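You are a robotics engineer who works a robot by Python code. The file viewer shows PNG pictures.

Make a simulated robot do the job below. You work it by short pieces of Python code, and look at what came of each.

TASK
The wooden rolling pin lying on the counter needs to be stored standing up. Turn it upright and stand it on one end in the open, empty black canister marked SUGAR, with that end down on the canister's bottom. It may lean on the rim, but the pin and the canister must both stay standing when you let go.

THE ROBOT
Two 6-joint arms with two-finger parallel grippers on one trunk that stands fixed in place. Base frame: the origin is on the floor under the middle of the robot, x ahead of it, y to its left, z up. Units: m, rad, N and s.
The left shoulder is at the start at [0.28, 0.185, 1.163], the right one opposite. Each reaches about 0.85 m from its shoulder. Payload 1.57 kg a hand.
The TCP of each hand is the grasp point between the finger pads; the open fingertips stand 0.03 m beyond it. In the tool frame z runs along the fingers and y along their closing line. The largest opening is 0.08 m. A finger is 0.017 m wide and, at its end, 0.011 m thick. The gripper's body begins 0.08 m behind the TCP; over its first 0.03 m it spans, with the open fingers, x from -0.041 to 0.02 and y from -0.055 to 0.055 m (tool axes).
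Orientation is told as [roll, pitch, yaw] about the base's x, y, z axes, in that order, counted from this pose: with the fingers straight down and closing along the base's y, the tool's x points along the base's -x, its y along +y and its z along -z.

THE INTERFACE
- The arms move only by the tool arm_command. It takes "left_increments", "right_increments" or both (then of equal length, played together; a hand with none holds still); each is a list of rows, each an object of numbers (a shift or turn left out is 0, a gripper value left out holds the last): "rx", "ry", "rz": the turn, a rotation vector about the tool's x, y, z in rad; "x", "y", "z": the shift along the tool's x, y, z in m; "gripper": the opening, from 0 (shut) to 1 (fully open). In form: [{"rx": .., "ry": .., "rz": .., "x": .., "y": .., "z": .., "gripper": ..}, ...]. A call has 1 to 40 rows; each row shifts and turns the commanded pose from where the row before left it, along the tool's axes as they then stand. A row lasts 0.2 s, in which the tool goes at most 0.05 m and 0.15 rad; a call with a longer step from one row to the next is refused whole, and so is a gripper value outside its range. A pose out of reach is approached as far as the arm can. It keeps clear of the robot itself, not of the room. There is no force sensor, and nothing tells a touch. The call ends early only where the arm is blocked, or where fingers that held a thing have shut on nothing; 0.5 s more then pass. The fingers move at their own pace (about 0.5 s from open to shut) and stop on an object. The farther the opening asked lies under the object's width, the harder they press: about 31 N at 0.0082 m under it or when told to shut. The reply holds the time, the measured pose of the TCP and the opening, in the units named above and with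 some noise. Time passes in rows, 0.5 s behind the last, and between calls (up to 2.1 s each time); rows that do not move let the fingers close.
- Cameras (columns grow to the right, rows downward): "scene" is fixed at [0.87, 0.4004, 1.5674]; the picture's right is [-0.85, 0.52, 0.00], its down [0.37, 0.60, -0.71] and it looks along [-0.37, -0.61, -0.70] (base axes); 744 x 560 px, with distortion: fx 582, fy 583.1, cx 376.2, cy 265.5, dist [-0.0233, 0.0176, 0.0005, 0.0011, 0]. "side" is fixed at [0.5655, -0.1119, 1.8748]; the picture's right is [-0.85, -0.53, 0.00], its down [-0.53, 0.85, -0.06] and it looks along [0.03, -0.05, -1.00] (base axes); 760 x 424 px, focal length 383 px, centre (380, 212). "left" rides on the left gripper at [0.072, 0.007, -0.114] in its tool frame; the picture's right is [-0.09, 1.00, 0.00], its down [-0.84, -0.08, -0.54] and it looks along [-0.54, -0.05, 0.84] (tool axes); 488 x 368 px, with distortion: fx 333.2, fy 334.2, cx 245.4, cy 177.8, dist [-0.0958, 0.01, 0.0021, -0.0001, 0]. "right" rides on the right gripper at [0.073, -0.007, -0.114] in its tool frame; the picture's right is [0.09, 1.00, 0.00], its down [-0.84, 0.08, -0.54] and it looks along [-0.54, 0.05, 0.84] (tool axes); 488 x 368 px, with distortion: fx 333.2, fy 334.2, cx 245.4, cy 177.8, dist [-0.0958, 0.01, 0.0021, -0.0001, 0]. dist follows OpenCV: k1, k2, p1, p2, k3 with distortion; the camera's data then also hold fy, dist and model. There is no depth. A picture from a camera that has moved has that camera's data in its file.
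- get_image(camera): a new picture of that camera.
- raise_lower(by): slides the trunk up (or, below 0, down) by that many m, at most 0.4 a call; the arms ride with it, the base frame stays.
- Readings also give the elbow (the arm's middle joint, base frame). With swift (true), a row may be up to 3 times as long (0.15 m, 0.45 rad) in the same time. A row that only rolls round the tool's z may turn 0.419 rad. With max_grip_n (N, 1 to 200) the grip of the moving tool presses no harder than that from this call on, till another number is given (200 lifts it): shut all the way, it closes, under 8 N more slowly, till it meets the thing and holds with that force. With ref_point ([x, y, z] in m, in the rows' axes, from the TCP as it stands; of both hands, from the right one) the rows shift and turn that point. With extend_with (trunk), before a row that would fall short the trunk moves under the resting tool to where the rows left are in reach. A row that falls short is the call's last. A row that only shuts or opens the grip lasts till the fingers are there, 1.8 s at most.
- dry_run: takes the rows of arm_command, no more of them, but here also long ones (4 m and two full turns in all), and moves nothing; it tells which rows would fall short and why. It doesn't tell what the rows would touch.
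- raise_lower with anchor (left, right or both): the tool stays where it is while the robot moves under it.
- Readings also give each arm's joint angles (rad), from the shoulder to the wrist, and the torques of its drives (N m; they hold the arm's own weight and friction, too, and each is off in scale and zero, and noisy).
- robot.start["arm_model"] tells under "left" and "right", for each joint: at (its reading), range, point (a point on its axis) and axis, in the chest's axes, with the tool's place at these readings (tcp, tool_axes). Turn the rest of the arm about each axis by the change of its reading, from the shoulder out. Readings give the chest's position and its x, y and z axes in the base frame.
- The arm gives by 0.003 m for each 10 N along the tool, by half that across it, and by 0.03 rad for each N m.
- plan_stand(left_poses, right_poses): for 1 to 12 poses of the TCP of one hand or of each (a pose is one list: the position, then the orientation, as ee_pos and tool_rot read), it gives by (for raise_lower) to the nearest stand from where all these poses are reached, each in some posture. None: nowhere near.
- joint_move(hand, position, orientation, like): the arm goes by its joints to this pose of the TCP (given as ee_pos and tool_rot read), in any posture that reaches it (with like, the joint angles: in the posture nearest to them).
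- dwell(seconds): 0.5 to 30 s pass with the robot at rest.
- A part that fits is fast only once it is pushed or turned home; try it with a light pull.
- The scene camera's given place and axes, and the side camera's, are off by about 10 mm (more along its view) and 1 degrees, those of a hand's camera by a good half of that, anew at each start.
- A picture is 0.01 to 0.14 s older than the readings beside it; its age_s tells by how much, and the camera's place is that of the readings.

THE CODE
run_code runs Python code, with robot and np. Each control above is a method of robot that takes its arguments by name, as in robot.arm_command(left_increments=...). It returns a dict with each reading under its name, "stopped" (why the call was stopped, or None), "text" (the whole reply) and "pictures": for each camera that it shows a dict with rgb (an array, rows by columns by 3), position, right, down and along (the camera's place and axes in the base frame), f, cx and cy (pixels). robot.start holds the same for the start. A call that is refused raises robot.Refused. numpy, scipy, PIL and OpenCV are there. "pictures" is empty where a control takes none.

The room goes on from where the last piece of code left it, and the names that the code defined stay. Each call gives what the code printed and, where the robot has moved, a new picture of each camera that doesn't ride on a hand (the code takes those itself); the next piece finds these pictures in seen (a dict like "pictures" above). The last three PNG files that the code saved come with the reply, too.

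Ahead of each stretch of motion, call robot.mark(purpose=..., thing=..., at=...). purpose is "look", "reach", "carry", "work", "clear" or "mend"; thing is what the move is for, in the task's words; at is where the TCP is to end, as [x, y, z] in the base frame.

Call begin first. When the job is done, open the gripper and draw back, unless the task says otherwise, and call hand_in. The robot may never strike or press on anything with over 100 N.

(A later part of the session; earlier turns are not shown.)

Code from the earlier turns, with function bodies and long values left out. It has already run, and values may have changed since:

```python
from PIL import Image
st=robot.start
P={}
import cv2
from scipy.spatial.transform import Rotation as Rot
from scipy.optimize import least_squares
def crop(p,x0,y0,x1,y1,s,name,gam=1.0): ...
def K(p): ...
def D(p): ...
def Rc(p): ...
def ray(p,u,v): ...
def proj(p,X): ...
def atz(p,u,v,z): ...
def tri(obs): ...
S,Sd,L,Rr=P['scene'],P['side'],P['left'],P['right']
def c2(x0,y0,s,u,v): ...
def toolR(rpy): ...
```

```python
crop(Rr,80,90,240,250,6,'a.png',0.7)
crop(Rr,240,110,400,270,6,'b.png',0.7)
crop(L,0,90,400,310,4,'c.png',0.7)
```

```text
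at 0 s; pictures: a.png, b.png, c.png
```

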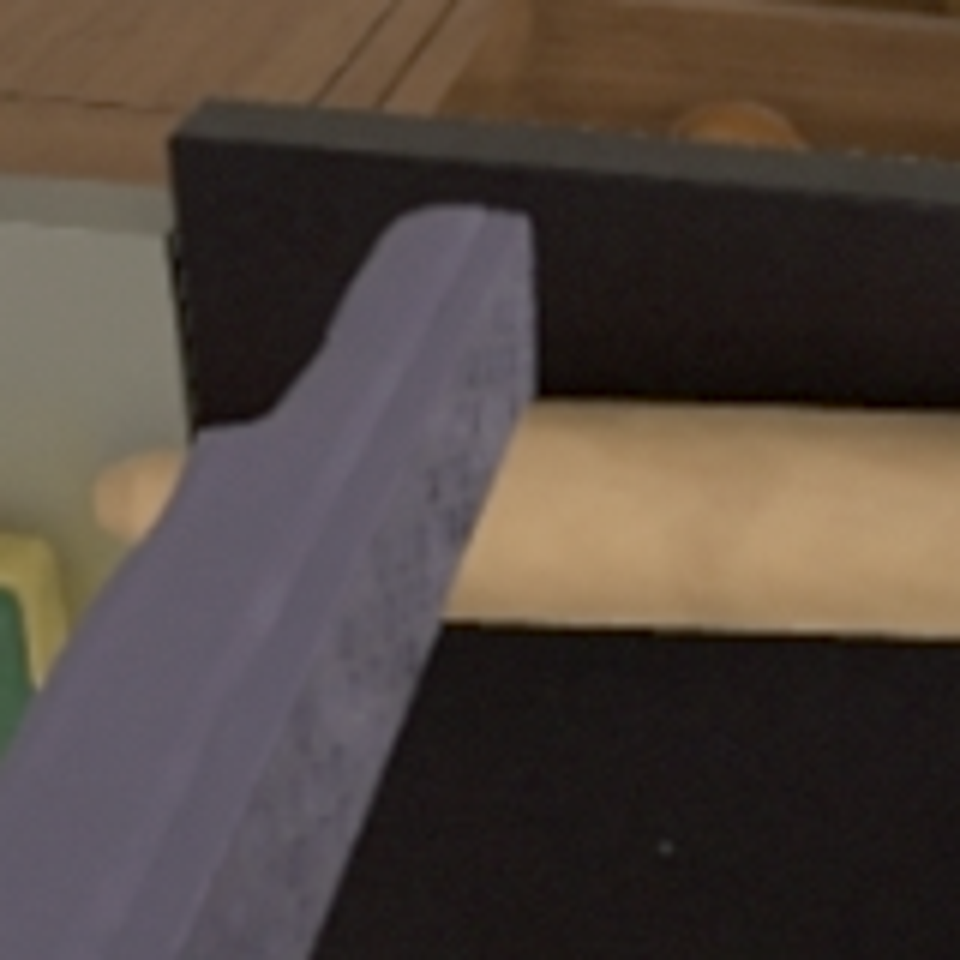

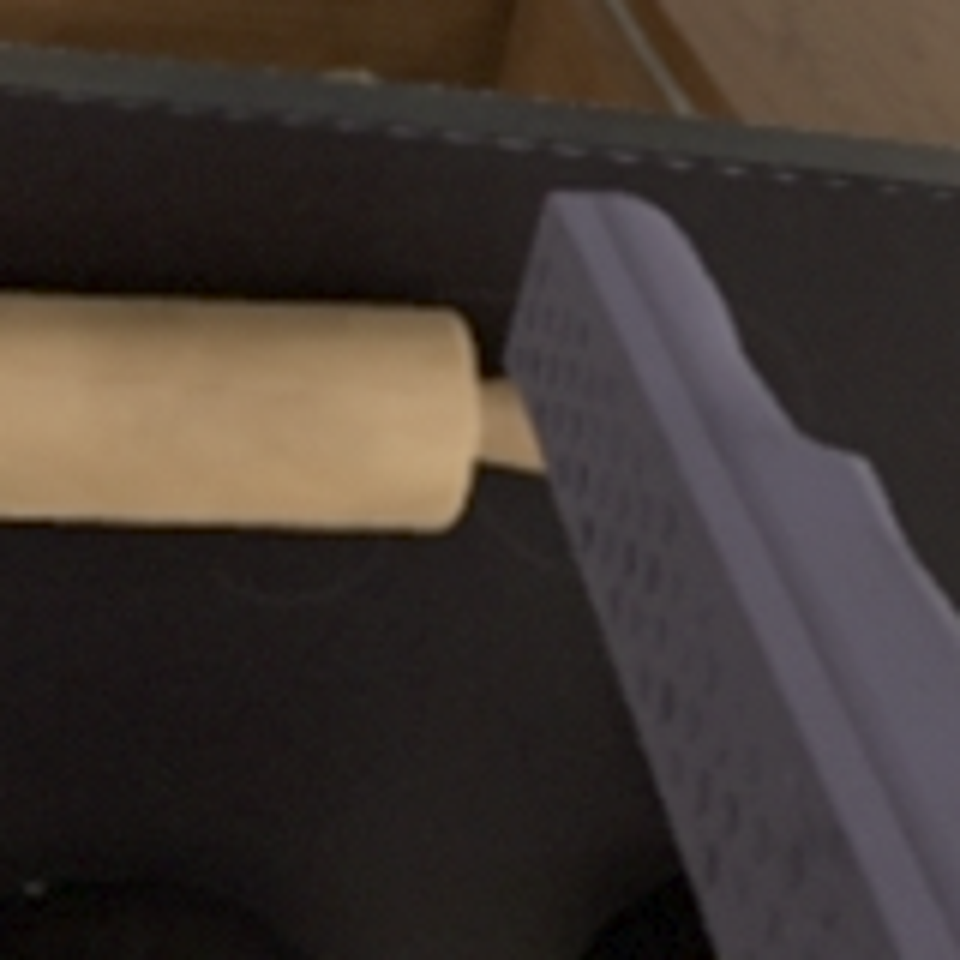

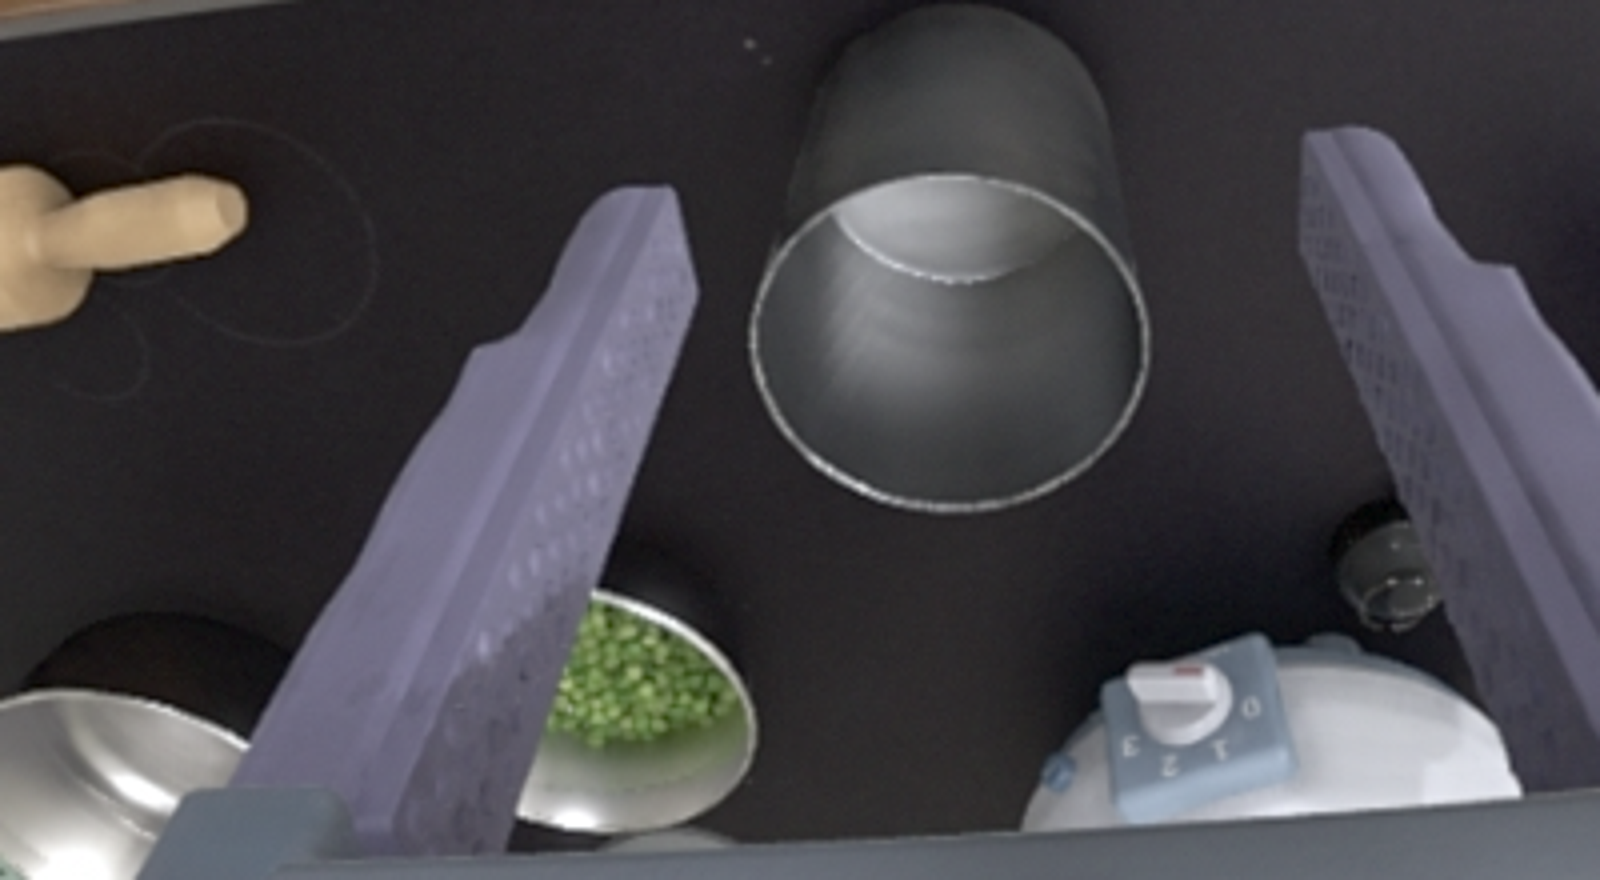

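```python
def cc(box,pts): return [c2(*box,u,v) for u,v in pts]
def corr(p,d):
    q=dict(p);R=Rc(p)
    q['position']=np.array(p['position'])+R.T@d[:3]
    R2=Rot.from_rotvec(d[3:]).as_matrix()@R
    q['right'],q['down'],q['along']=R2
    return q
HP={h:(np.array(st[h+'_ee_pos']),toolR(st[h+'_tool_rot'])) for h in ['left','right']}
fing=[('right','right',(1,-.04,.03),c2(80,90,6,527,213),1),('right','right',(-1,-.04,.03),c2(80,90,6,538,392),1),
('right','right',(1,.04,.03),c2(240,110,6,549,193),1),('right','right',(-1,.04,.03),c2(240,110,6,504,362),1),
('left','left',(1,-.04,.03),c2(0,90,4,670,186),1),('left','left',(-1,-.04,.03),c2(0,90,4,699,293),1),
('left','left',(1,.04,.03),c2(0,90,4,1304,134),1),('left','left',(-1,.04,.03),c2(0,90,4,1299,250),1),
('scene','left',(-1,-.04,.03),c2(430,190,6,175,500),1.2),('scene','left',(1,-.04,.03),c2(430,190,6,250,470),1.2),('scene','left',(-1,.04,.03),c2(430,190,6,502,838),1.2),
('scene','right',(-1,-.04,.03),c2(290,0,10,255,381),1),('scene','right',(1,-.04,.03),c2(290,0,10,350,358),1),('scene','right',(-1,.04,.03),c2(290,0,10,520,595),1.5),
('side','right',(0,.049,.027),c2(450,90,10,155,755),1.2),('side','left',(0,-.049,.027),c2(240,240,8,618,575),1.2)]
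cpts={'A':[('left',c2(170,80,6,105,126)),('side',c2(240,240,8,651,190)),('right',c2(400,130,6,417,229))],
'B':[('left',c2(170,80,6,129,152)),('side',c2(240,240,8,628,194)),('right',c2(400,130,6,423,249))],
'C':[('side',c2(330,40,6,147,247)),('right',c2(80,90,6,666,848)),('scene',c2(170,160,6,25,459))],
'K':[('scene',c2(170,160,6,423,113)),('side',c2(330,40,6,712,263)),('right',c2(80,90,6,172,137))]}
edge={'scene':cc((170,160,6),[(690,465),(958,842)])+cc((310,360,6),[(385,0),(438,72)]),
'side':cc((330,40,6),[(508,602),(243,1017)])+cc((240,240,8),[(798,145),(695,315),(500,615)]),
'right':cc((80,90,6),[(560,168),(950,203)])+cc((240,110,6),[(340,124),(780,177)])+cc((400,130,6),[(30,77),(490,131)]),
'left':cc((0,90,4),[(0,42),(280,3)])+cc((0,0,2),[(600,133),(900,114)])}
rim={'scene':cc((310,360,6),[(135,340),(149,270),(200,182),(290,112),(420,78),(540,100),(650,180),(705,270),(717,340),(692,445),(620,538),(520,592),(420,607),(320,590),(220,527),(160,445)]),
'side':cc((240,240,8),[(131,350),(142,295),(200,203),(270,168),(400,178),(470,240),(500,340),(480,430),(420,503),(315,533),(215,503),(160,445)]),
'left':cc((170,80,6),[(108,570),(135,470),(230,372),(330,331),(420,325),(520,348),(610,405),(680,485),(702,570),(680,680),(600,765),(510,808),(400,823),(280,797),(205,752),(135,665)])}
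inb={'scene':cc((310,360,6),[(260,490),(303,461),(350,438),(430,425),(510,435),(585,470)]),
'left':cc((170,80,6),[(250,405),(300,447),(360,472),(420,482),(480,472)]),
'side':cc((240,240,8),[(278,260),(275,330),(310,405),(370,442),(430,456)])}
outb={'scene':cc((310,360,6),[(230,815),(320,885),(440,912),(550,885),(640,815)]),
'left':cc((170,80,6),[(340,80),(420,63),(500,78),(580,130)])}
sil={'scene':cc((170,160,6),[(160,298),(330,525),(520,782),(320,200),(500,418),(690,645)]),
'side':cc((330,40,6),[(410,250),(290,477),(160,720),(530,310),(410,535),(275,785)]),
'right':cc((80,90,6),[(560,401),(940,413),(460,621),(940,639)])+cc((240,110,6),[(200,301),(430,311),(200,524),(420,531)])}
tipobs=[('scene',c2(170,160,6,787,937)),('left',c2(0,90,4,230,208)),('side',c2(330,40,6,113,940))]
ftip=[('side',c2(330,40,6,570,95)),('right',c2(80,90,6,97,497))]
bend={'scene':cc((170,160,6),[(540,765),(560,715),(610,675),(670,660),(722,715),(590,826)]),'right':cc((240,110,6),[(472,350),(480,420),(470,490)])}
bend2={'scene':cc((170,160,6),[(140,250),(160,200),(240,157)]),'side':cc((330,40,6),[(450,218),(490,233),(525,258)])}
cams=['scene','side','left','right']
names=['zc','cx','cy','cr','zt','zb','px','py','yaw','pr','hl','bl','ey','fw','rb','ro']
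g0=dict(zc=.87,cx=.696,cy=.108,cr=.055,zt=1.0,zb=.875,px=.695,py=-.35,yaw=.06,pr=.028,hl=.21,bl=.135,ey=0,fw=.008,rb=.053,ro=.055)
x0=np.r_[np.zeros(24),[g0[n] for n in names],np.concatenate([atz(P[o[0][0]],*o[0][1],.87)[:2] for o in cpts.values()])]
def circ_res(q,pts,c,e1,e2,r):
    t=np.linspace(0,2*np.pi,241);U=proj(q,c+r*(np.outer(np.cos(t),e1)+np.outer(np.sin(t),e2)))
    out=[]
    for uv in pts:
        m=(U[:-1]+U[1:])/2;i=np.argmin(((m-uv)**2).sum(1));d=U[i+1]-U[i];d/=np.linalg.norm(d)
        e=np.array(uv)-U[i];out.append(d[0]*e[1]-d[1]*e[0])
    return out
ex,ey,ez=np.eye(3)
def res(x,verbose=False):
    Q={c:corr(P[c],x[6*i:6*i+6]) for i,c in enumerate(cams)}
    g=dict(zip(names,x[24:24+len(names)]));pp=x[24+len(names):].reshape(-1,2)
    R={}
    R['prior']=np.concatenate([x[6*i:6*i+6]/(np.array([.008,.008,.014,.015,.015,.015])*(1 if i<2 else .55)) for i in range(4)]+[[(g['fw']-.0085)/.001]])
    R['fing']=np.concatenate([(proj(Q[c],HP[h][0]+HP[h][1]@[t[0]*g['fw'],t[1],t[2]])[0]-uv)/(s*(2 if c==h else 1)) for c,h,t,uv,s in fing])
    R['pts']=np.concatenate([(proj(Q[c],[*pp[i],g['zc']])[0]-uv)/.6 for i,o in enumerate(cpts.values()) for c,uv in o])
    r=[]
    for c,pts in edge.items():
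        for uv in pts:
            X=atz(Q[c],*uv,g['zc']);r.append((X[0]-pp[3][0]-g['ey']*(X[1]-pp[3][1]))/.002)
    R['edge']=np.array(r)
    R['rim']=np.concatenate([circ_res(Q[c],p,np.array([g['cx'],g['cy'],g['zt']]),ex,ey,g['cr']) for c,p in rim.items()])/.7
    R['inb']=np.concatenate([circ_res(Q[c],p,np.array([g['cx'],g['cy'],g['zb']]),ex,ey,g['rb']) for c,p in inb.items()])/1
    R['outb']=np.concatenate([circ_res(Q[c],p,np.array([g['cx'],g['cy'],g['zc']]),ex,ey,g['ro']) for c,p in outb.items()])/1.5
    a=np.array([-np.sin(g['yaw']),np.cos(g['yaw']),0]);C=np.array([g['px'],g['py'],g['zc']+g['pr']]);b=np.cross(a,ez)
    r=[]
    for c,pts in sil.items():
        for uv in pts:
            o,d=ray(Q[c],*uv);n=np.cross(d,a);n/=np.linalg.norm(n);r.append((abs(n@(C-o))-g['pr'])/.0012)
    R['sil']=np.array(r)
    R['tip']=np.concatenate([(proj(Q[c],C+a*g['hl'])[0]-uv)/.8 for c,uv in tipobs]+[(proj(Q[c],C-a*g['hl'])[0]-uv)/1.5 for c,uv in ftip])
    R['bend']=np.concatenate([circ_res(Q[c],p,C+a*g['bl'],b,ez,g['pr']-.001) for c,p in bend.items()]+[circ_res(Q[c],p,C-a*g['bl'],b,ez,g['pr']-.001) for c,p in bend2.items()])/1.5
    if verbose:
        for k,v in R.items(): print(k,np.round(v,1))
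        return Q,g,pp
    return np.concatenate(list(R.values()))
sol=least_squares(res,x0,loss='soft_l1',x_scale=.01)
Q,g,pp=res(sol.x,True)
sd=np.sqrt(np.diag(np.linalg.inv(sol.jac.T@sol.jac)))
for i,n in enumerate(names): print(n,round(g[n],4),round(sd[24+i],4))
print(pp); CORR={c:sol.x[6*i:6*i+6] for i,c in enumerate(cams)};print(CORR)
```

```text
prior [-1.5 -0.   0.8  1.3  0.5 -1.   0.1 -0.5  0.2  0.5  0.6 -0.5 -0.2  0.4
 -1.5  0.1  0.4 -0.  -0.6 -0.5 -0.6 -0.2 -0.2  1.1 -0.4]
fing [ 0.2  0.3 -0.3  0.1  0.1 -0.4  0.2 -0.5  0.4  0.3  0.   0.5 -0.4  0.
 -0.2 -0.2  0.3  1.   0.7 -0.1 -0.6 -0.8 -0.   0.3 -0.  -0.1 -0.5 -0.2
  1.1 -1.4 -0.4  0.9]
pts [ -0.2   0.3   0.4   0.1   0.4   0.1   0.1  -0.2   0.2  -0.3   0.1   0.3
   2.2   1.1  -0.4  -2.  -37.   36.6   1.2  -0.5   0.1   0.3  -0.1   0.3]
edge [-0.5  0.5 -0.  -0.1 -1.4 -0.4 -0.  -0.5  0.5 -0.5 -0.8  0.   0.8  0.3
  0.1  0.4  0.2 -0.1 -0.1]
rim [ 0.2 -0.3 -0.2  0.4  1.2  0.8 -0.5 -0.   0.1 -0.3  0.1  0.4  0.6  0.7
 -0.2 -0.4  0.4 -0.1  0.3  0.   0.3  0.2 -0.2 -0.2  0.4 -0.  -0.  -0.1
  0.6  0.1 -0.2  0.2 -0.1 -0.7 -1.7 -0.2  0.1  0.9 -0.1 -0.3 -0.2 -0.3
 -0.5 -0.6]
inb [ 0.2 -0.2 -0.  -0.1  0.2  0.6 -0.1 -0.  -0.1  0.2 -0.2 -0.6 -0.3  0.2
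 -0.1  0.4]
outb [ 0.1 -0.2 -0.   0.   0.4 -0.3  0.1  0.  -0.2]
sil [-0.4 -0.2  0.5 -0.5 -0.7 -0.4  0.9 -0.  -0.5  0.2  0.6  0.4  0.3  0.3
 -0.1  0.4  0.2 -0.1 -0.   0. ]
tip [-0.1  0.2  0.1  0.   0.3  0.3 -0.   0.2  0.4  0.2]
bend [ 0.2 -0.3 -0.1  0.1  0.3  0.2  0.1  0.5  0.3 -0.1  0.2  0.4  0.   0.2
  0.1]
zc 0.8557 0.0027
cx 0.7096 0.0011
cy 0.1086 0.0009
cr 0.0528 0.0003
zt 0.9909 0.0018
zb 0.8588 0.006
px 0.7065 0.0014
py -0.3569 0.0022
yaw 0.0638 0.0037
pr 0.0285 0.0003
hl 0.211 0.0014
bl 0.1305 0.0013
ey 0.0037 0.003
fw 0.0081 0.0004
rb 0.052 0.0025
ro 0.0529 0.001
[[ 0.66449821  0.04122273]
 [ 0.67081685  0.04590351]
 [ 0.84679344 -0.42208046]
 [ 0.62966866 -0.54834904]]
{'scene': array([-0.01170664, -0.00022241,  0.01137942,  0.02017347,  0.00773034,
       -0.01468218]), 'side': array([ 0.00071197, -0.00421869,  0.00211121,  0.00736527,  0.00942575,
       -0.00713953]), 'left': array([-0.000799  ,  0.00188634, -0.01122396,  0.00077471,  0.00365859,
       -0.0002594 ]), 'right': array([-0.00285966, -0.00236171, -0.00446657, -0.00123809, -0.00156838,
        0.00873062])}
at 0 s; pictures: none, as the robot has not moved
```

```python
cpts['C']=cpts['C'][:2]
sol=least_squares(res,sol.x,loss='soft_l1',x_scale=.01)
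Q,g,pp=res(sol.x,True)
sd=np.sqrt(np.diag(np.linalg.inv(sol.jac.T@sol.jac)))
for i,n in enumerate(names): print(n,round(g[n],4),round(sd[24+i],4))
CORR={c:sol.x[6*i:6*i+6] for i,c in enumerate(cams)};print(CORR)
print('knob',tri([(Q['side'],*c2(0,0,2,410,515)),(Q['left'],*c2(0,90,4,1172,675))]))
print('peas',tri([(Q['side'],*c2(0,0,2,512,347)),(Q['scene'],159,418)]))
print('pot',tri([(Q['side'],*c2(0,0,2,568,185)),(Q['scene'],82,314),(Q['right'],*c2(0,0,2,519,607))]))
for z in [1.15,1.25]: print('juicer top',atz(Q['side'],100,250,z),'bottle',atz(Q['side'],127,382,z))
print('bottle base',atz(Q['side'],187,348,.856),'shaker',atz(Q['side'],193,290,.92))
```

```text
prior [-1.3  0.   0.9  1.3  0.7 -1.   0.2 -0.4  0.1  0.4  0.7 -0.4 -0.2  0.4
 -1.4  0.2  0.5  0.1 -0.6 -0.7 -0.6  0.3 -0.2  1.3 -0.4]
fing [ 0.3  0.3 -0.3  0.1 -0.  -0.3  0.1 -0.4  0.4  0.2  0.   0.4 -0.4  0.
 -0.2 -0.2  0.3  1.   0.7 -0.2 -0.7 -0.8  0.   0.3  0.1 -0.1 -0.4 -0.3
  1.1 -1.2 -0.4  0.8]
pts [-0.2  0.3  0.4  0.1  0.3  0.2  0.1 -0.2  0.2 -0.3  0.   0.3  0.   0.2
 -0.1  0.1  0.8 -0.3  0.2  0.4 -0.2  0.2]
edge [-0.7  0.4 -0.  -0.  -1.3 -0.4 -0.  -0.5  0.5 -0.5 -0.7  0.   0.8  0.3
  0.1  0.3  0.1 -0.1 -0.1]
rim [ 0.1 -0.3 -0.2  0.4  1.2  0.7 -0.6 -0.1  0.  -0.4  0.1  0.4  0.5  0.7
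 -0.3 -0.5  0.5 -0.1  0.3 -0.   0.3  0.2 -0.2 -0.1  0.5  0.1  0.1  0.
  0.6  0.1 -0.1  0.2 -0.  -0.6 -1.6 -0.1  0.1  0.9 -0.1 -0.3 -0.2 -0.3
 -0.5 -0.6]
inb [ 0.3 -0.1  0.  -0.2  0.   0.3 -0.1  0.  -0.1  0.2 -0.2 -0.6 -0.3  0.2
 -0.2  0.3]
outb [ 0.2 -0.1 -0.1 -0.1  0.3 -0.3  0.1  0.  -0.2]
sil [-0.9 -0.6  0.2 -0.2 -0.5 -0.3  1.   0.1 -0.4  0.   0.4  0.2  0.1  0.1
  0.1  0.5  0.1 -0.3  0.1  0.1]
tip [-0.2  0.3  0.1  0.1  0.3  0.4  0.   0.3  0.4  0.1]
bend [ 0.2 -0.2 -0.1  0.1  0.3  0.3  0.1  0.6  0.3  0.2  0.4  0.3  0.   0.1
  0.1]
zc 0.8563 0.0026
cx 0.7096 0.0011
cy 0.1085 0.0009
cr 0.0527 0.0003
zt 0.9914 0.0017
zb 0.8598 0.0059
px 0.7073 0.0014
py -0.3569 0.0022
yaw 0.0656 0.0037
pr 0.0286 0.0003
hl 0.211 0.0014
bl 0.1307 0.0013
ey 0.0021 0.0029
fw 0.0081 0.0003
rb 0.0519 0.0024
ro 0.0527 0.001
{'scene': array([-1.00360323e-02,  2.29517062e-05,  1.23525948e-02,  1.97910380e-02,
        1.01986504e-02, -1.56897199e-02]), 'side': array([ 0.00155221, -0.00291542,  0.00147766,  0.00539849,  0.01067131,
       -0.00543752]), 'left': array([-0.0007587 ,  0.00174052, -0.0111375 ,  0.00191748,  0.00392522,
        0.00097423]), 'right': array([-0.00277318, -0.00294805, -0.00491712,  0.002284  , -0.00131157,
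        0.01082591])}
knob (array([0.91367993, 0.17261529, 0.91834404]), [array([-0.1,  0.1]), array([-0.2, -0.1])])
peas (array([ 0.9229302 , -0.07195462,  0.9122592 ]), [array([-0.3, -0.3]), array([ 0.9, -0. ])])
pot (array([ 0.96723738, -0.28309743,  0.92280091]), [array([0.7, 0.5]), array([1.5, 1.9]), array([-1.2,  2.2])])
juicer top [1.00609758 0.19657723 1.15      ] bottle [0.82583787 0.37222155 1.15      ]
juicer top [0.94523824 0.15347534 1.25      ] bottle [0.78989351 0.3048426  1.25      ]
bottle base [0.84597288 0.4137563  0.856     ] shaker [0.89347494 0.25475561 0.92      ]
at 0 s; pictures: none, as the robot has not moved
```

```python
def rows_from(p0,R0,poses,grip=None):
    rows=[];p,R=p0,R0
    for i,(p1,R1) in enumerate(poses):
        d=R.T@(p1-p);w=Rot.from_matrix(R.T@R1).as_rotvec()
        r=dict(zip(['x','y','z','rx','ry','rz'],map(float,np.r_[d,w])))
        if grip is not None: r['gripper']=float(grip[i] if hasattr(grip,'__len__') else grip)
        rows.append(r);p,R=p1,R1
    return rows
def mx(rows): return max(np.linalg.norm([r['x'],r['y'],r['z']]) for r in rows),max(np.linalg.norm([r['rx'],r['ry'],r['rz']]) for r in rows),len(rows)
def slerp(R0,R1,s): return R0@Rot.from_rotvec(s*Rot.from_matrix(R0.T@R1).as_rotvec()).as_matrix()
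def ease(t,a=.25):
    t=np.clip(t,0,1);v=1/(1-a)
    return v*t*t/(2*a) if t<a else (1-v*(1-t)**2/(2*a) if t>1-a else v*(t-a/2))
def bez(pts,s):
    pts=[np.array(p,float) for p in pts]
    while len(pts)>1: pts=[a*(1-s)+b*s for a,b in zip(pts[:-1],pts[1:])]
    return pts[0]
def rpy(R): return Rot.from_matrix(R@np.diag([-1.,1,-1])).as_euler('xyz')
ax=np.array([-np.sin(g['yaw']),np.cos(g['yaw']),0]);C0=np.array([g['px'],g['py'],g['zc']+g['pr']])
Rg=toolR([0,0,-np.pi/2+g['yaw']]);pg=C0+ax*.005+[0,0,.009]
p0,R0=HP['right']
ppre=pg+[0,0,.085]
N=15
path1=[(bez([p0,p0+[.12,0,-.01],ppre+[0,0,.12],ppre],ease(i/N)),slerp(R0,Rg,ease(i/N))) for i in range(1,N+1)]
rows1=rows_from(p0,R0,path1,1.0);print(mx(rows1))
lean=np.radians(10)
Rf=Rot.from_rotvec([0,lean,0]).as_matrix()@Rot.from_rotvec([np.pi/2,0,0]).as_matrix()@toolR([0,0,-np.pi/2])
print(np.round(Rf,3))
tip_t=np.array([-.216,0,.009])
tipf=np.array([g['cx']-.003,g['cy'],g['zb']])
pf=tipf-Rf@tip_t;pab=pf+[0,0,.165];print(pf,pab)
chk=[(ppre,Rg),(pg,Rg),(pg+[0,0,.1],Rg),(np.array([.72,-.25,1.15]),slerp(Rg,Rf,.5)),(np.array([.74,-.05,1.24]),Rf),(pab,Rf),(pf,Rf),(pf+[0,-.12,0],Rf)]
print(robot.dry_run(right_increments=rows_from(p0,R0,chk))['text'])
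print(robot.dry_run(right_increments=rows1)['text'])
M=st['arm_model']['right'];chest=np.array(st['chest position'])
def fk(q,full=False):
    T=np.eye(4);J=[]
    for i in range(7):
        a=np.array(M['axis'][i]);p=np.array(M['point'][i])
        J.append((T[:3,:3]@p+T[:3,3]+chest,T[:3,:3]@a))
        R=Rot.from_rotvec(a*(q[i]-M['at'][i])).as_matrix();A=np.eye(4);A[:3,:3]=R;A[:3,3]=p-R@p;T=T@A
    out=(T[:3,:3]@M['tcp']+T[:3,3]+chest,T[:3,:3]@np.array(M['tool_axes']).T)
    return (*out,J) if full else out
def ik(p,R,q0):
    def f(q):
        pp_,RR=fk(q);return np.r_[pp_-p,.3*Rot.from_matrix(RR.T@R).as_rotvec(),q[2]]
    s=least_squares(f,q0);return s.x,s.cost
q=np.array(st['right_joint angles'])
for p,R in chk:
    q,c=ik(p,R,q);print(np.round(q,2),round(c,6),np.round(fk(q,True)[2][3][0],3))
```

```text
(np.float64(0.02934501266119199), np.float64(0.1338874751110772), 15)
[[ 0.174  0.985 -0.   ]
 [ 0.     0.     1.   ]
 [ 0.985 -0.174 -0.   ]]
[0.74410752 0.09953786 1.07249834] [0.74410752 0.09953786 1.23749834]
every row is in reach
every row is in reach
[ 0.37  0.69 -0.    1.71 -0.    0.74  1.13] 0.0 [ 0.499 -0.27   1.394]
[ 0.37  0.87  0.    1.71 -0.    0.56  1.13] 0.0 [ 0.535 -0.284  1.347]
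[ 0.37  0.66 -0.    1.7  -0.    0.78  1.13] 0.0 [ 0.493 -0.268  1.401]
[0.46 0.65 0.   1.37 0.66 1.59 0.99] 0.0 [ 0.482 -0.285  1.403]
[0.19 0.64 0.   1.64 1.44 1.72 1.02] 0.0 [ 0.501 -0.228  1.404]
[-0.13  0.65 -0.    1.65  1.65  1.48  1.02] 0.0 [ 0.504 -0.156  1.403]
[-0.13  1.    0.    1.63  1.68  1.51  0.68] 0.0 [ 0.573 -0.147  1.31 ]
[ 0.13  1.   -0.    1.63  1.46  1.63  0.68] 0.0 [ 0.573 -0.223  1.31 ]
at 0 s; pictures: scene, side
```

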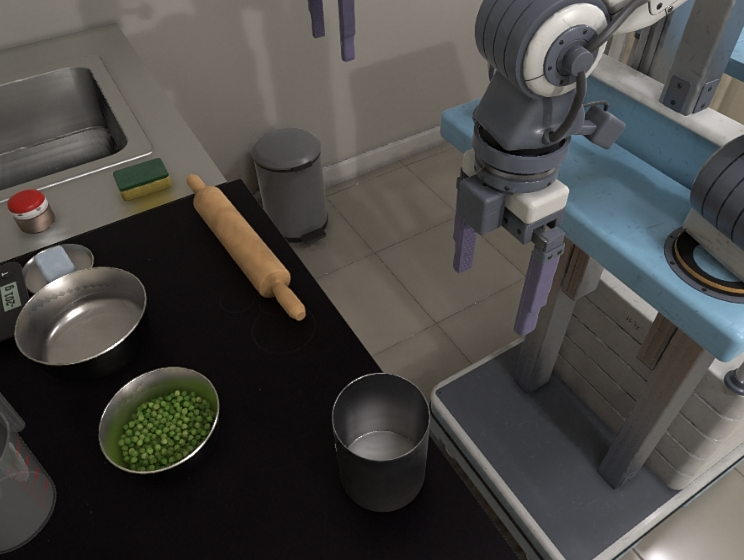

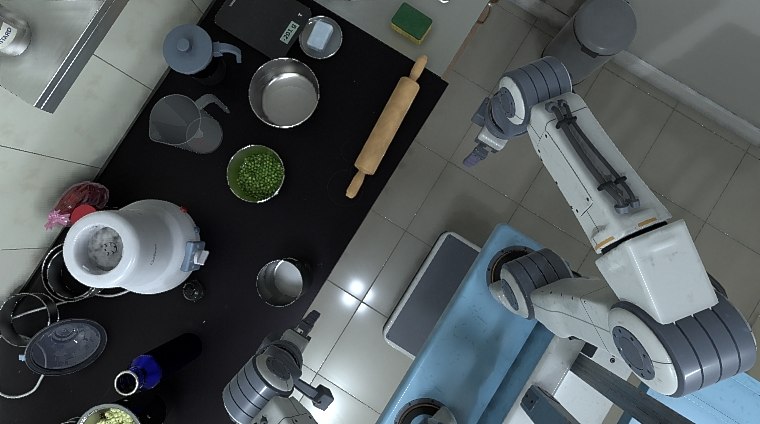

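```python
robot.mark(purpose='reach',thing='wooden rolling pin',at=pg.tolist())
r=robot.arm_command(right_increments=rows1);print(r['text'])
cmd=(ppre,Rg)
def snap(c):
    r=robot.get_image(camera=c);p=r['pictures'][c];return p
def pin_lines(C,a):
    b=np.cross(a,[.3,.2,1]);b/=np.linalg.norm(b);c=np.cross(a,b);t=np.linspace(0,2*np.pi,40)
    ring=lambda s,r:C+a*s+r*(np.outer(np.cos(t),b)+np.outer(np.sin(t),c))
    return [ring(s,g['pr']) for s in [-g['bl'],-.065,0,.065,g['bl']]]+[ring(s,.006) for s in [-g['hl'],g['hl']]]
def can_lines():
    t=np.linspace(0,2*np.pi,60)
    return [np.c_[g['cx']+g['cr']*np.cos(t),g['cy']+g['cr']*np.sin(t),0*t+z] for z in [g['zt'],g['zb']]]
from PIL import ImageDraw
def overlay(q,lines,name,box=None,s=2,gam=.75):
    H,W=q['rgb'].shape[:2];box=box or (0,0,W,H)
    im=crop(q,*box,s,name,gam);d=ImageDraw.Draw(im)
    for l in lines:
        Xc=(l-q['position'])@Rc(q).T
        ok=(Xc[:,2]>.02)&(np.hypot(Xc[:,0],Xc[:,1])<1.3*Xc[:,2])
        if ok.sum()<2: continue
        U=(proj(q,l[ok])-box[:2]+.5)*s-.5
        for u in U: d.ellipse([u[0]-1,u[1]-1,u[0]+1,u[1]+1],fill=(0,255,0))
    im.save(name)
P1={c:snap(c) for c in cams};r1=r
overlay(corr(P1['right'],CORR['right']),pin_lines(C0,ax),'a.png')
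```

```text
clock: 3.5
left_ee_pos: [0.5958, 0.1295, 1.1662]
left_tool_rot: [-0.001, 0.0, 0.0]
left_opening: 0.0799
left_joint angles: [-0.175, 0.024, 0.0, 2.011, 0.0, 1.107, 0.175]
left_joint torques: [0.1, -6.73, -0.67, -5.89, 0.11, 0.06, 0.06]
left_elbow: [0.3215, 0.177, 1.4885]
right_ee_pos: [0.7076, -0.3521, 0.979]
right_tool_rot: [-0.001, -0.002, -1.507]
right_opening: 0.0802
right_joint angles: [0.37, 0.688, 0.0, 1.712, -0.002, 0.742, 1.138]
right_joint torques: [0.07, -14.22, 0.2, -4.45, -0.03, -0.04, 0.02]
right_elbow: [0.5017, -0.2691, 1.3931]
right joints allow a turn about the tool's z of: [1.745, -4.014]
trunk travel left (down, up): [-0.758, 0.232]
chest position: [0.2794, 0.0007, 1.1625]
chest axes: [[1.0, 0.0, -0.0001], [0.0, 1.0, 0.0], [0.0001, 0.0, 1.0]]
at 3 s; pictures: scene, side, a.png
```

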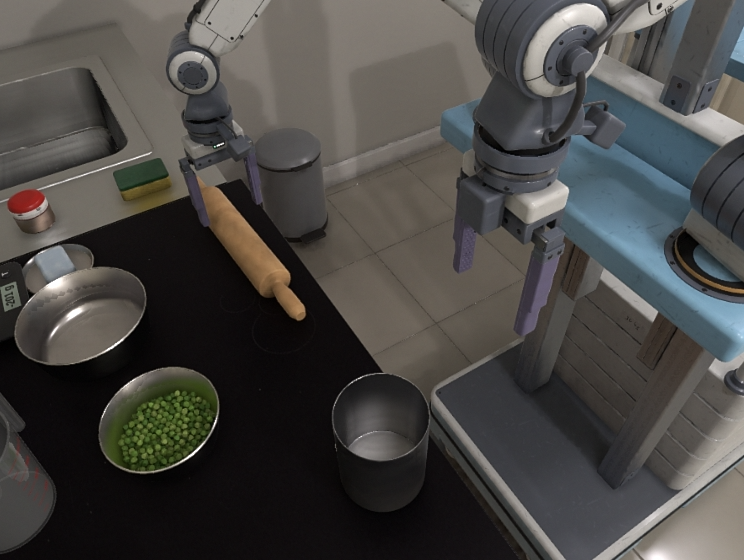

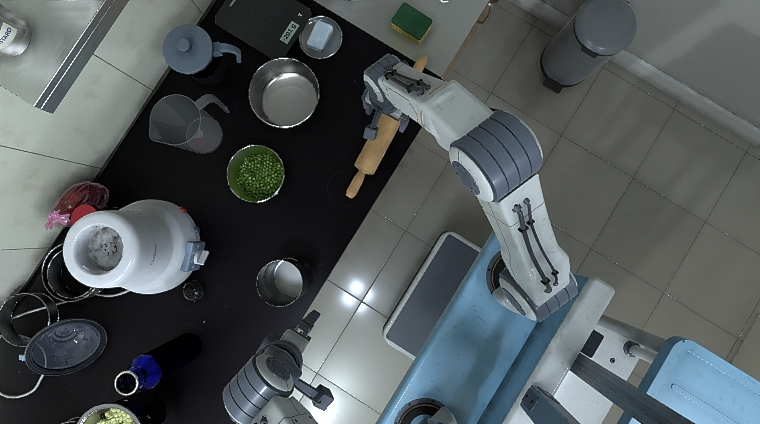

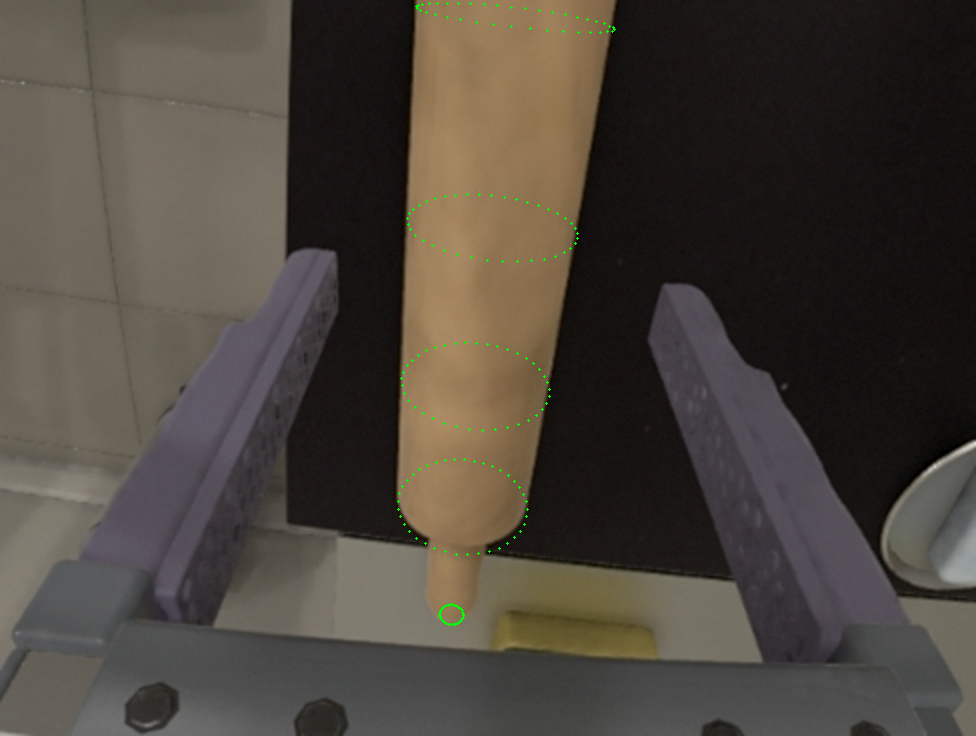

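```python
crop(P1['right'],130,220,290,330,7,'a.png',.75)
crop(P1['scene'],170,150,280,240,9,'b.png',.75)
im=P1['right']['rgb'].astype(float)
def edges_row(im,v,u0,u1):
    a=im[v-1:v+2,u0:u1,0].mean(0);lo=np.percentile(a,5);idx=np.where(a>lo+55)[0];i,j=idx[0],idx[-1]
    tl=(a[i-3]+a[i+3])/2;tr=(a[j+3]+a[j-3])/2
    return u0+np.interp(tl,a[i-3:i+4],np.arange(i-3,i+4)),u0+np.interp(tr,a[j-3:j+4][::-1],np.arange(j-3,j+4)[::-1])
s1=[]
for v in [10,50,90,130,170,210,240]:
    l,rr=edges_row(im,v,180,320);s1+=[(l,v),(rr,v)]
print(np.round(s1,1))
```

```text
[[207.3  10. ]
 [305.4  10. ]
 [205.5  50. ]
 [298.6  50. ]
 [203.8  90. ]
 [291.6  90. ]
 [202.2 130. ]
 [284.5 130. ]
 [200.8 170. ]
 [277.5 170. ]
 [199.4 210. ]
 [270.4 210. ]
 [198.3 240. ]
 [264.9 240. ]]
at 3 s; pictures: a.png, b.png
```

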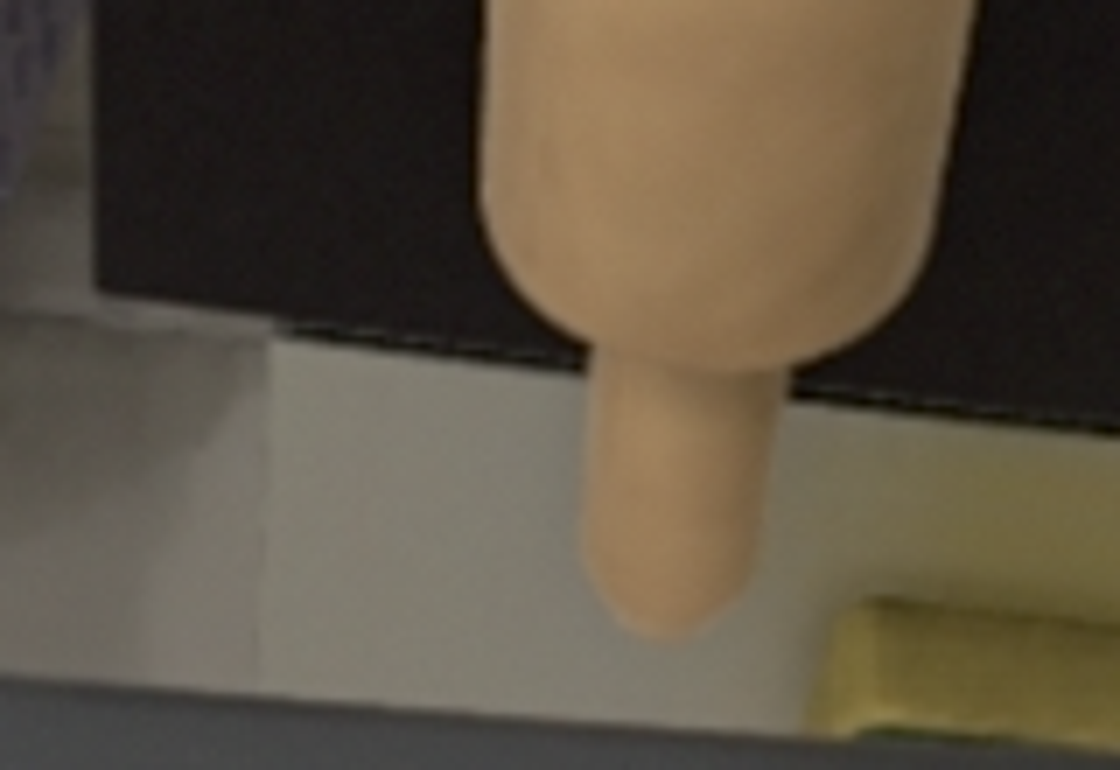

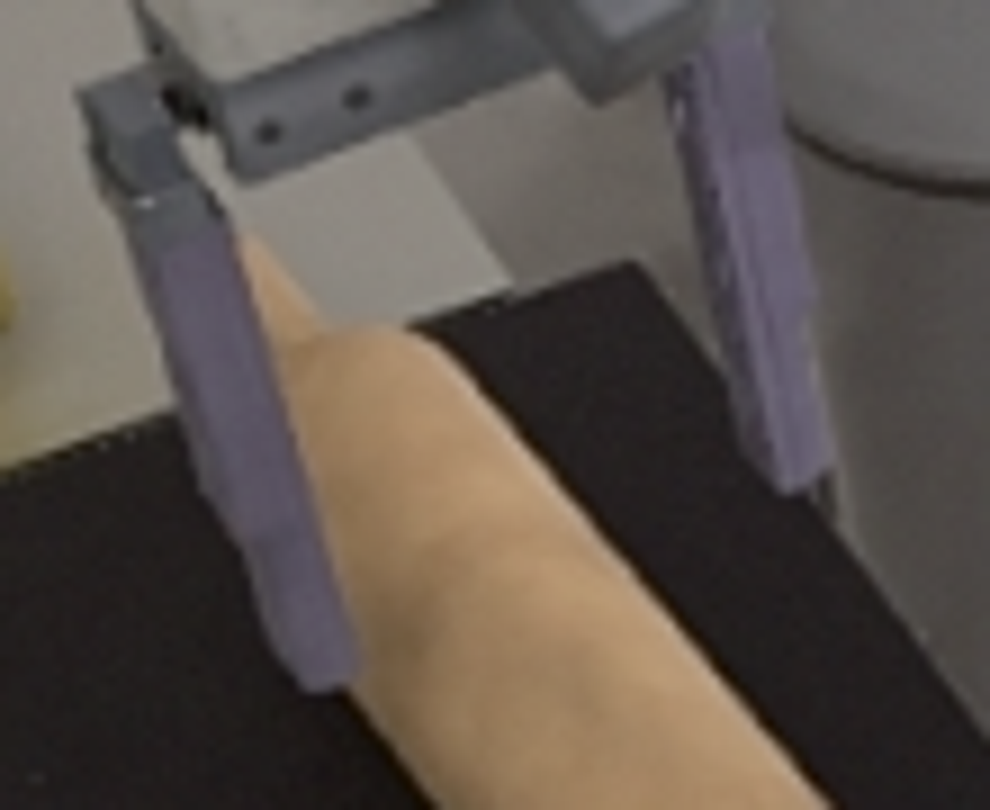

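```python
H1=(np.array(r1['right_ee_pos']),toolR(r1['right_tool_rot']))
n0=len(x0)
def res2(x,verbose=False):
    g=dict(zip(names,x[24:24+len(names)]));pp=x[24+len(names):n0].reshape(-1,2)
    q=corr(corr(P1['right'],x[18:24]),x[n0:n0+6]);qs=corr(P['scene'],x[:6])
    a=np.array([-np.sin(g['yaw']),np.cos(g['yaw']),0]);C=np.array([g['px'],g['py'],g['zc']+g['pr']]);b=np.cross(a,ez)
    R={'n':x[n0:n0+6]/np.array([.0004]*3+[.0015]*3)}
    R['p']=np.r_[(proj(q,[*pp[3],g['zc']])[0]-c2(130,220,7,96,291))/.7,(proj(q,[*pp[2],g['zc']])[0]-c2(0,0,2,785,386))/.7]
    rr=[]
    for uv in s1:
        o,d=ray(q,*uv);n=np.cross(d,a);n/=np.linalg.norm(n);rr.append((abs(n@(C-o))-g['pr'])/.0008)
    R['sil']=np.array(rr)
    R['b']=np.array(circ_res(q,cc((130,220,7),[(500,265),(560,325),(720,373),(830,350),(905,290)]),C-a*g['bl'],b,ez,g['pr']-.001))/2.5
    R['t']=np.array(circ_res(q,cc((130,220,7),[(668,645)]),C-a*g['hl'],b,ez,.006))/1
    R['f']=np.r_[proj(qs,H1[0]+H1[1]@[g['fw'],-.04,.03])[0]-c2(170,150,9,785,496),proj(qs,H1[0]+H1[1]@[g['fw'],.04,.03])[0]-c2(170,150,9,362,680)]/.8
    if verbose:
        for k,v in R.items(): print(k,np.round(v,1))
    return np.concatenate([res(x[:n0])]+list(R.values()))
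sol2=least_squares(res2,np.r_[sol.x,np.zeros(6)],loss='soft_l1',x_scale=.01)
res2(sol2.x,True);Q,g,pp=res(sol2.x[:n0],True)
sd=np.sqrt(np.diag(np.linalg.inv(sol2.jac.T@sol2.jac)))
for i,n in enumerate(names): print(n,round(g[n],4),round(sd[24+i],4))
CORR={c:sol2.x[6*i:6*i+6] for i,c in enumerate(cams)};print(CORR)
```

```text
n [ 0.   0.7 -0.3  0.7  0.1  0.1]
p [-0.3  0.7  0.   0.1]
sil [-0.2 -0.2 -0.2 -0.2 -0.2 -0.2 -0.2 -0.3 -0.2 -0.2 -0.  -0.1  0.1 -0.2]
b [0.  0.5 0.6 0.5 0.1]
t [-0.5]
f [-0.9 -0.7  1.3 -1.9]
prior [-1.2  0.1  1.   1.2  0.7 -1.   0.2 -0.4  0.2  0.4  0.7 -0.4 -0.2  0.4
 -1.4  0.3  0.5  0.1 -0.7 -0.6 -0.7  0.2 -0.3  1.3 -0.3]
fing [ 0.4  0.1 -0.2 -0.1 -0.3 -0.6 -0.2 -0.7  0.4  0.2  0.   0.5 -0.3 -0.1
 -0.1 -0.2  0.2  1.1  0.7 -0.1 -0.6 -0.6 -0.2  0.5 -0.1  0.  -0.6 -0.2
  1.2 -1.4 -0.5  0.7]
pts [-0.1  0.2  0.3  0.2  0.2  0.2  0.2 -0.3  0.2 -0.2 -0.1  0.3  0.1  0.1
  0.1  0.1  0.9 -0.1  0.2  0.3  0.2  0.3]
edge [-0.7  0.4 -0.  -0.  -1.4 -0.4 -0.1 -0.5  0.4 -0.5 -0.8  0.   0.8  0.2
  0.   0.3  0.2 -0.   0. ]
rim [ 0.1 -0.3 -0.2  0.4  1.2  0.7 -0.6 -0.2 -0.1 -0.4  0.1  0.4  0.6  0.7
 -0.3 -0.5  0.5 -0.   0.4  0.   0.3  0.2 -0.1 -0.1  0.5  0.1  0.1  0.1
  0.6  0.1 -0.1  0.2  0.  -0.6 -1.6 -0.1  0.1  0.9 -0.  -0.3 -0.2 -0.3
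 -0.5 -0.6]
inb [ 0.3 -0.1  0.1 -0.1  0.1  0.4 -0.2 -0.1 -0.1  0.2 -0.3 -0.6 -0.3  0.2
 -0.2  0.3]
outb [ 0.2 -0.1 -0.1 -0.1  0.3 -0.3  0.2  0.1 -0.1]
sil [-0.6 -0.4  0.3  0.  -0.2 -0.1  1.3  0.3 -0.2  0.2  0.6  0.4  0.1  0.2
  0.5  0.9  0.2 -0.2  0.4  0.4]
tip [-0.1  0.5  0.1  0.1  0.2  0.5  0.1  0.2  0.4 -0. ]
bend [ 0.3 -0.2 -0.   0.1  0.1  0.2  0.2  0.7  0.5 -0.   0.1  0.1 -0.1  0.1
  0. ]
zc 0.8576 0.0019
cx 0.7091 0.0009
cy 0.1085 0.0007
cr 0.0525 0.0003
zt 0.9922 0.0015
zb 0.8613 0.0057
px 0.7066 0.0006
py -0.3562 0.0013
yaw 0.0647 0.003
pr 0.0283 0.0002
hl 0.211 0.0011
bl 0.13 0.001
ey 0.0024 0.0025
fw 0.0082 0.0004
rb 0.0518 0.0024
ro 0.0524 0.001
{'scene': array([-0.00978008,  0.0010529 ,  0.01393498,  0.0179235 ,  0.01015491,
       -0.01547735]), 'side': array([ 0.00150332, -0.00281216,  0.00225631,  0.0058661 ,  0.01057606,
       -0.00578128]), 'left': array([-0.00071685,  0.00163519, -0.01104972,  0.0023869 ,  0.0043809 ,
        0.00047378]), 'right': array([-0.00291712, -0.00259421, -0.00569246,  0.00202016, -0.00254933,
        0.01039591])}
at 3 s; pictures: none, as the robot has not moved
```

```python
ax=np.array([-np.sin(g['yaw']),np.cos(g['yaw']),0]);C0=np.array([g['px'],g['py'],g['zc']+g['pr']])
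pg=C0+ax*.005+[0,0,.009]
N=5
path=[(cmd[0]+(pg-cmd[0])*ease(i/N,.35),Rg) for i in range(1,N+1)]
rows=rows_from(*cmd,path,1.0)+[{'gripper':1.0},{'gripper':0.0}]
robot.mark(purpose='reach',thing='wooden rolling pin',at=pg.tolist())
r=robot.arm_command(right_increments=rows);print(r['text']);cmd=(pg,Rg);r2=r
P2={c:snap(c) for c in cams}
overlay(corr(P2['right'],CORR['right']),pin_lines(C0,ax),'a.png')
overlay(corr(P2['scene'],CORR['scene']),pin_lines(C0,ax),'b.png',(160,150,340,340),5)
```

```text
clock: 6.1
left_ee_pos: [0.5958, 0.1295, 1.1662]
left_tool_rot: [-0.001, 0.0, 0.0]
left_opening: 0.0799
left_joint angles: [-0.175, 0.024, 0.0, 2.009, 0.0, 1.107, 0.175]
left_joint torques: [0.12, -6.93, -0.68, -5.81, 0.11, 0.07, 0.06]
left_elbow: [0.3215, 0.177, 1.4885]
right_ee_pos: [0.7084, -0.3515, 0.8943]
right_tool_rot: [-0.002, 0.0, -1.505]
right_opening: 0.0549
right_joint angles: [0.372, 0.869, 0.0, 1.716, -0.002, 0.559, 1.134]
right_joint torques: [0.35, -16.68, 0.24, -4.72, 0.08, 0.06, -0.12]
right_elbow: [0.5341, -0.285, 1.3486]
right joints allow a turn about the tool's z of: [1.745, -4.014]
trunk travel left (down, up): [-0.758, 0.232]
chest position: [0.2795, 0.0006, 1.1624]
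chest axes: [[1.0, 0.0, -0.0002], [0.0, 1.0, 0.0001], [0.0002, -0.0001, 1.0]]
at 6 s; pictures: scene, side, a.png, b.png
```

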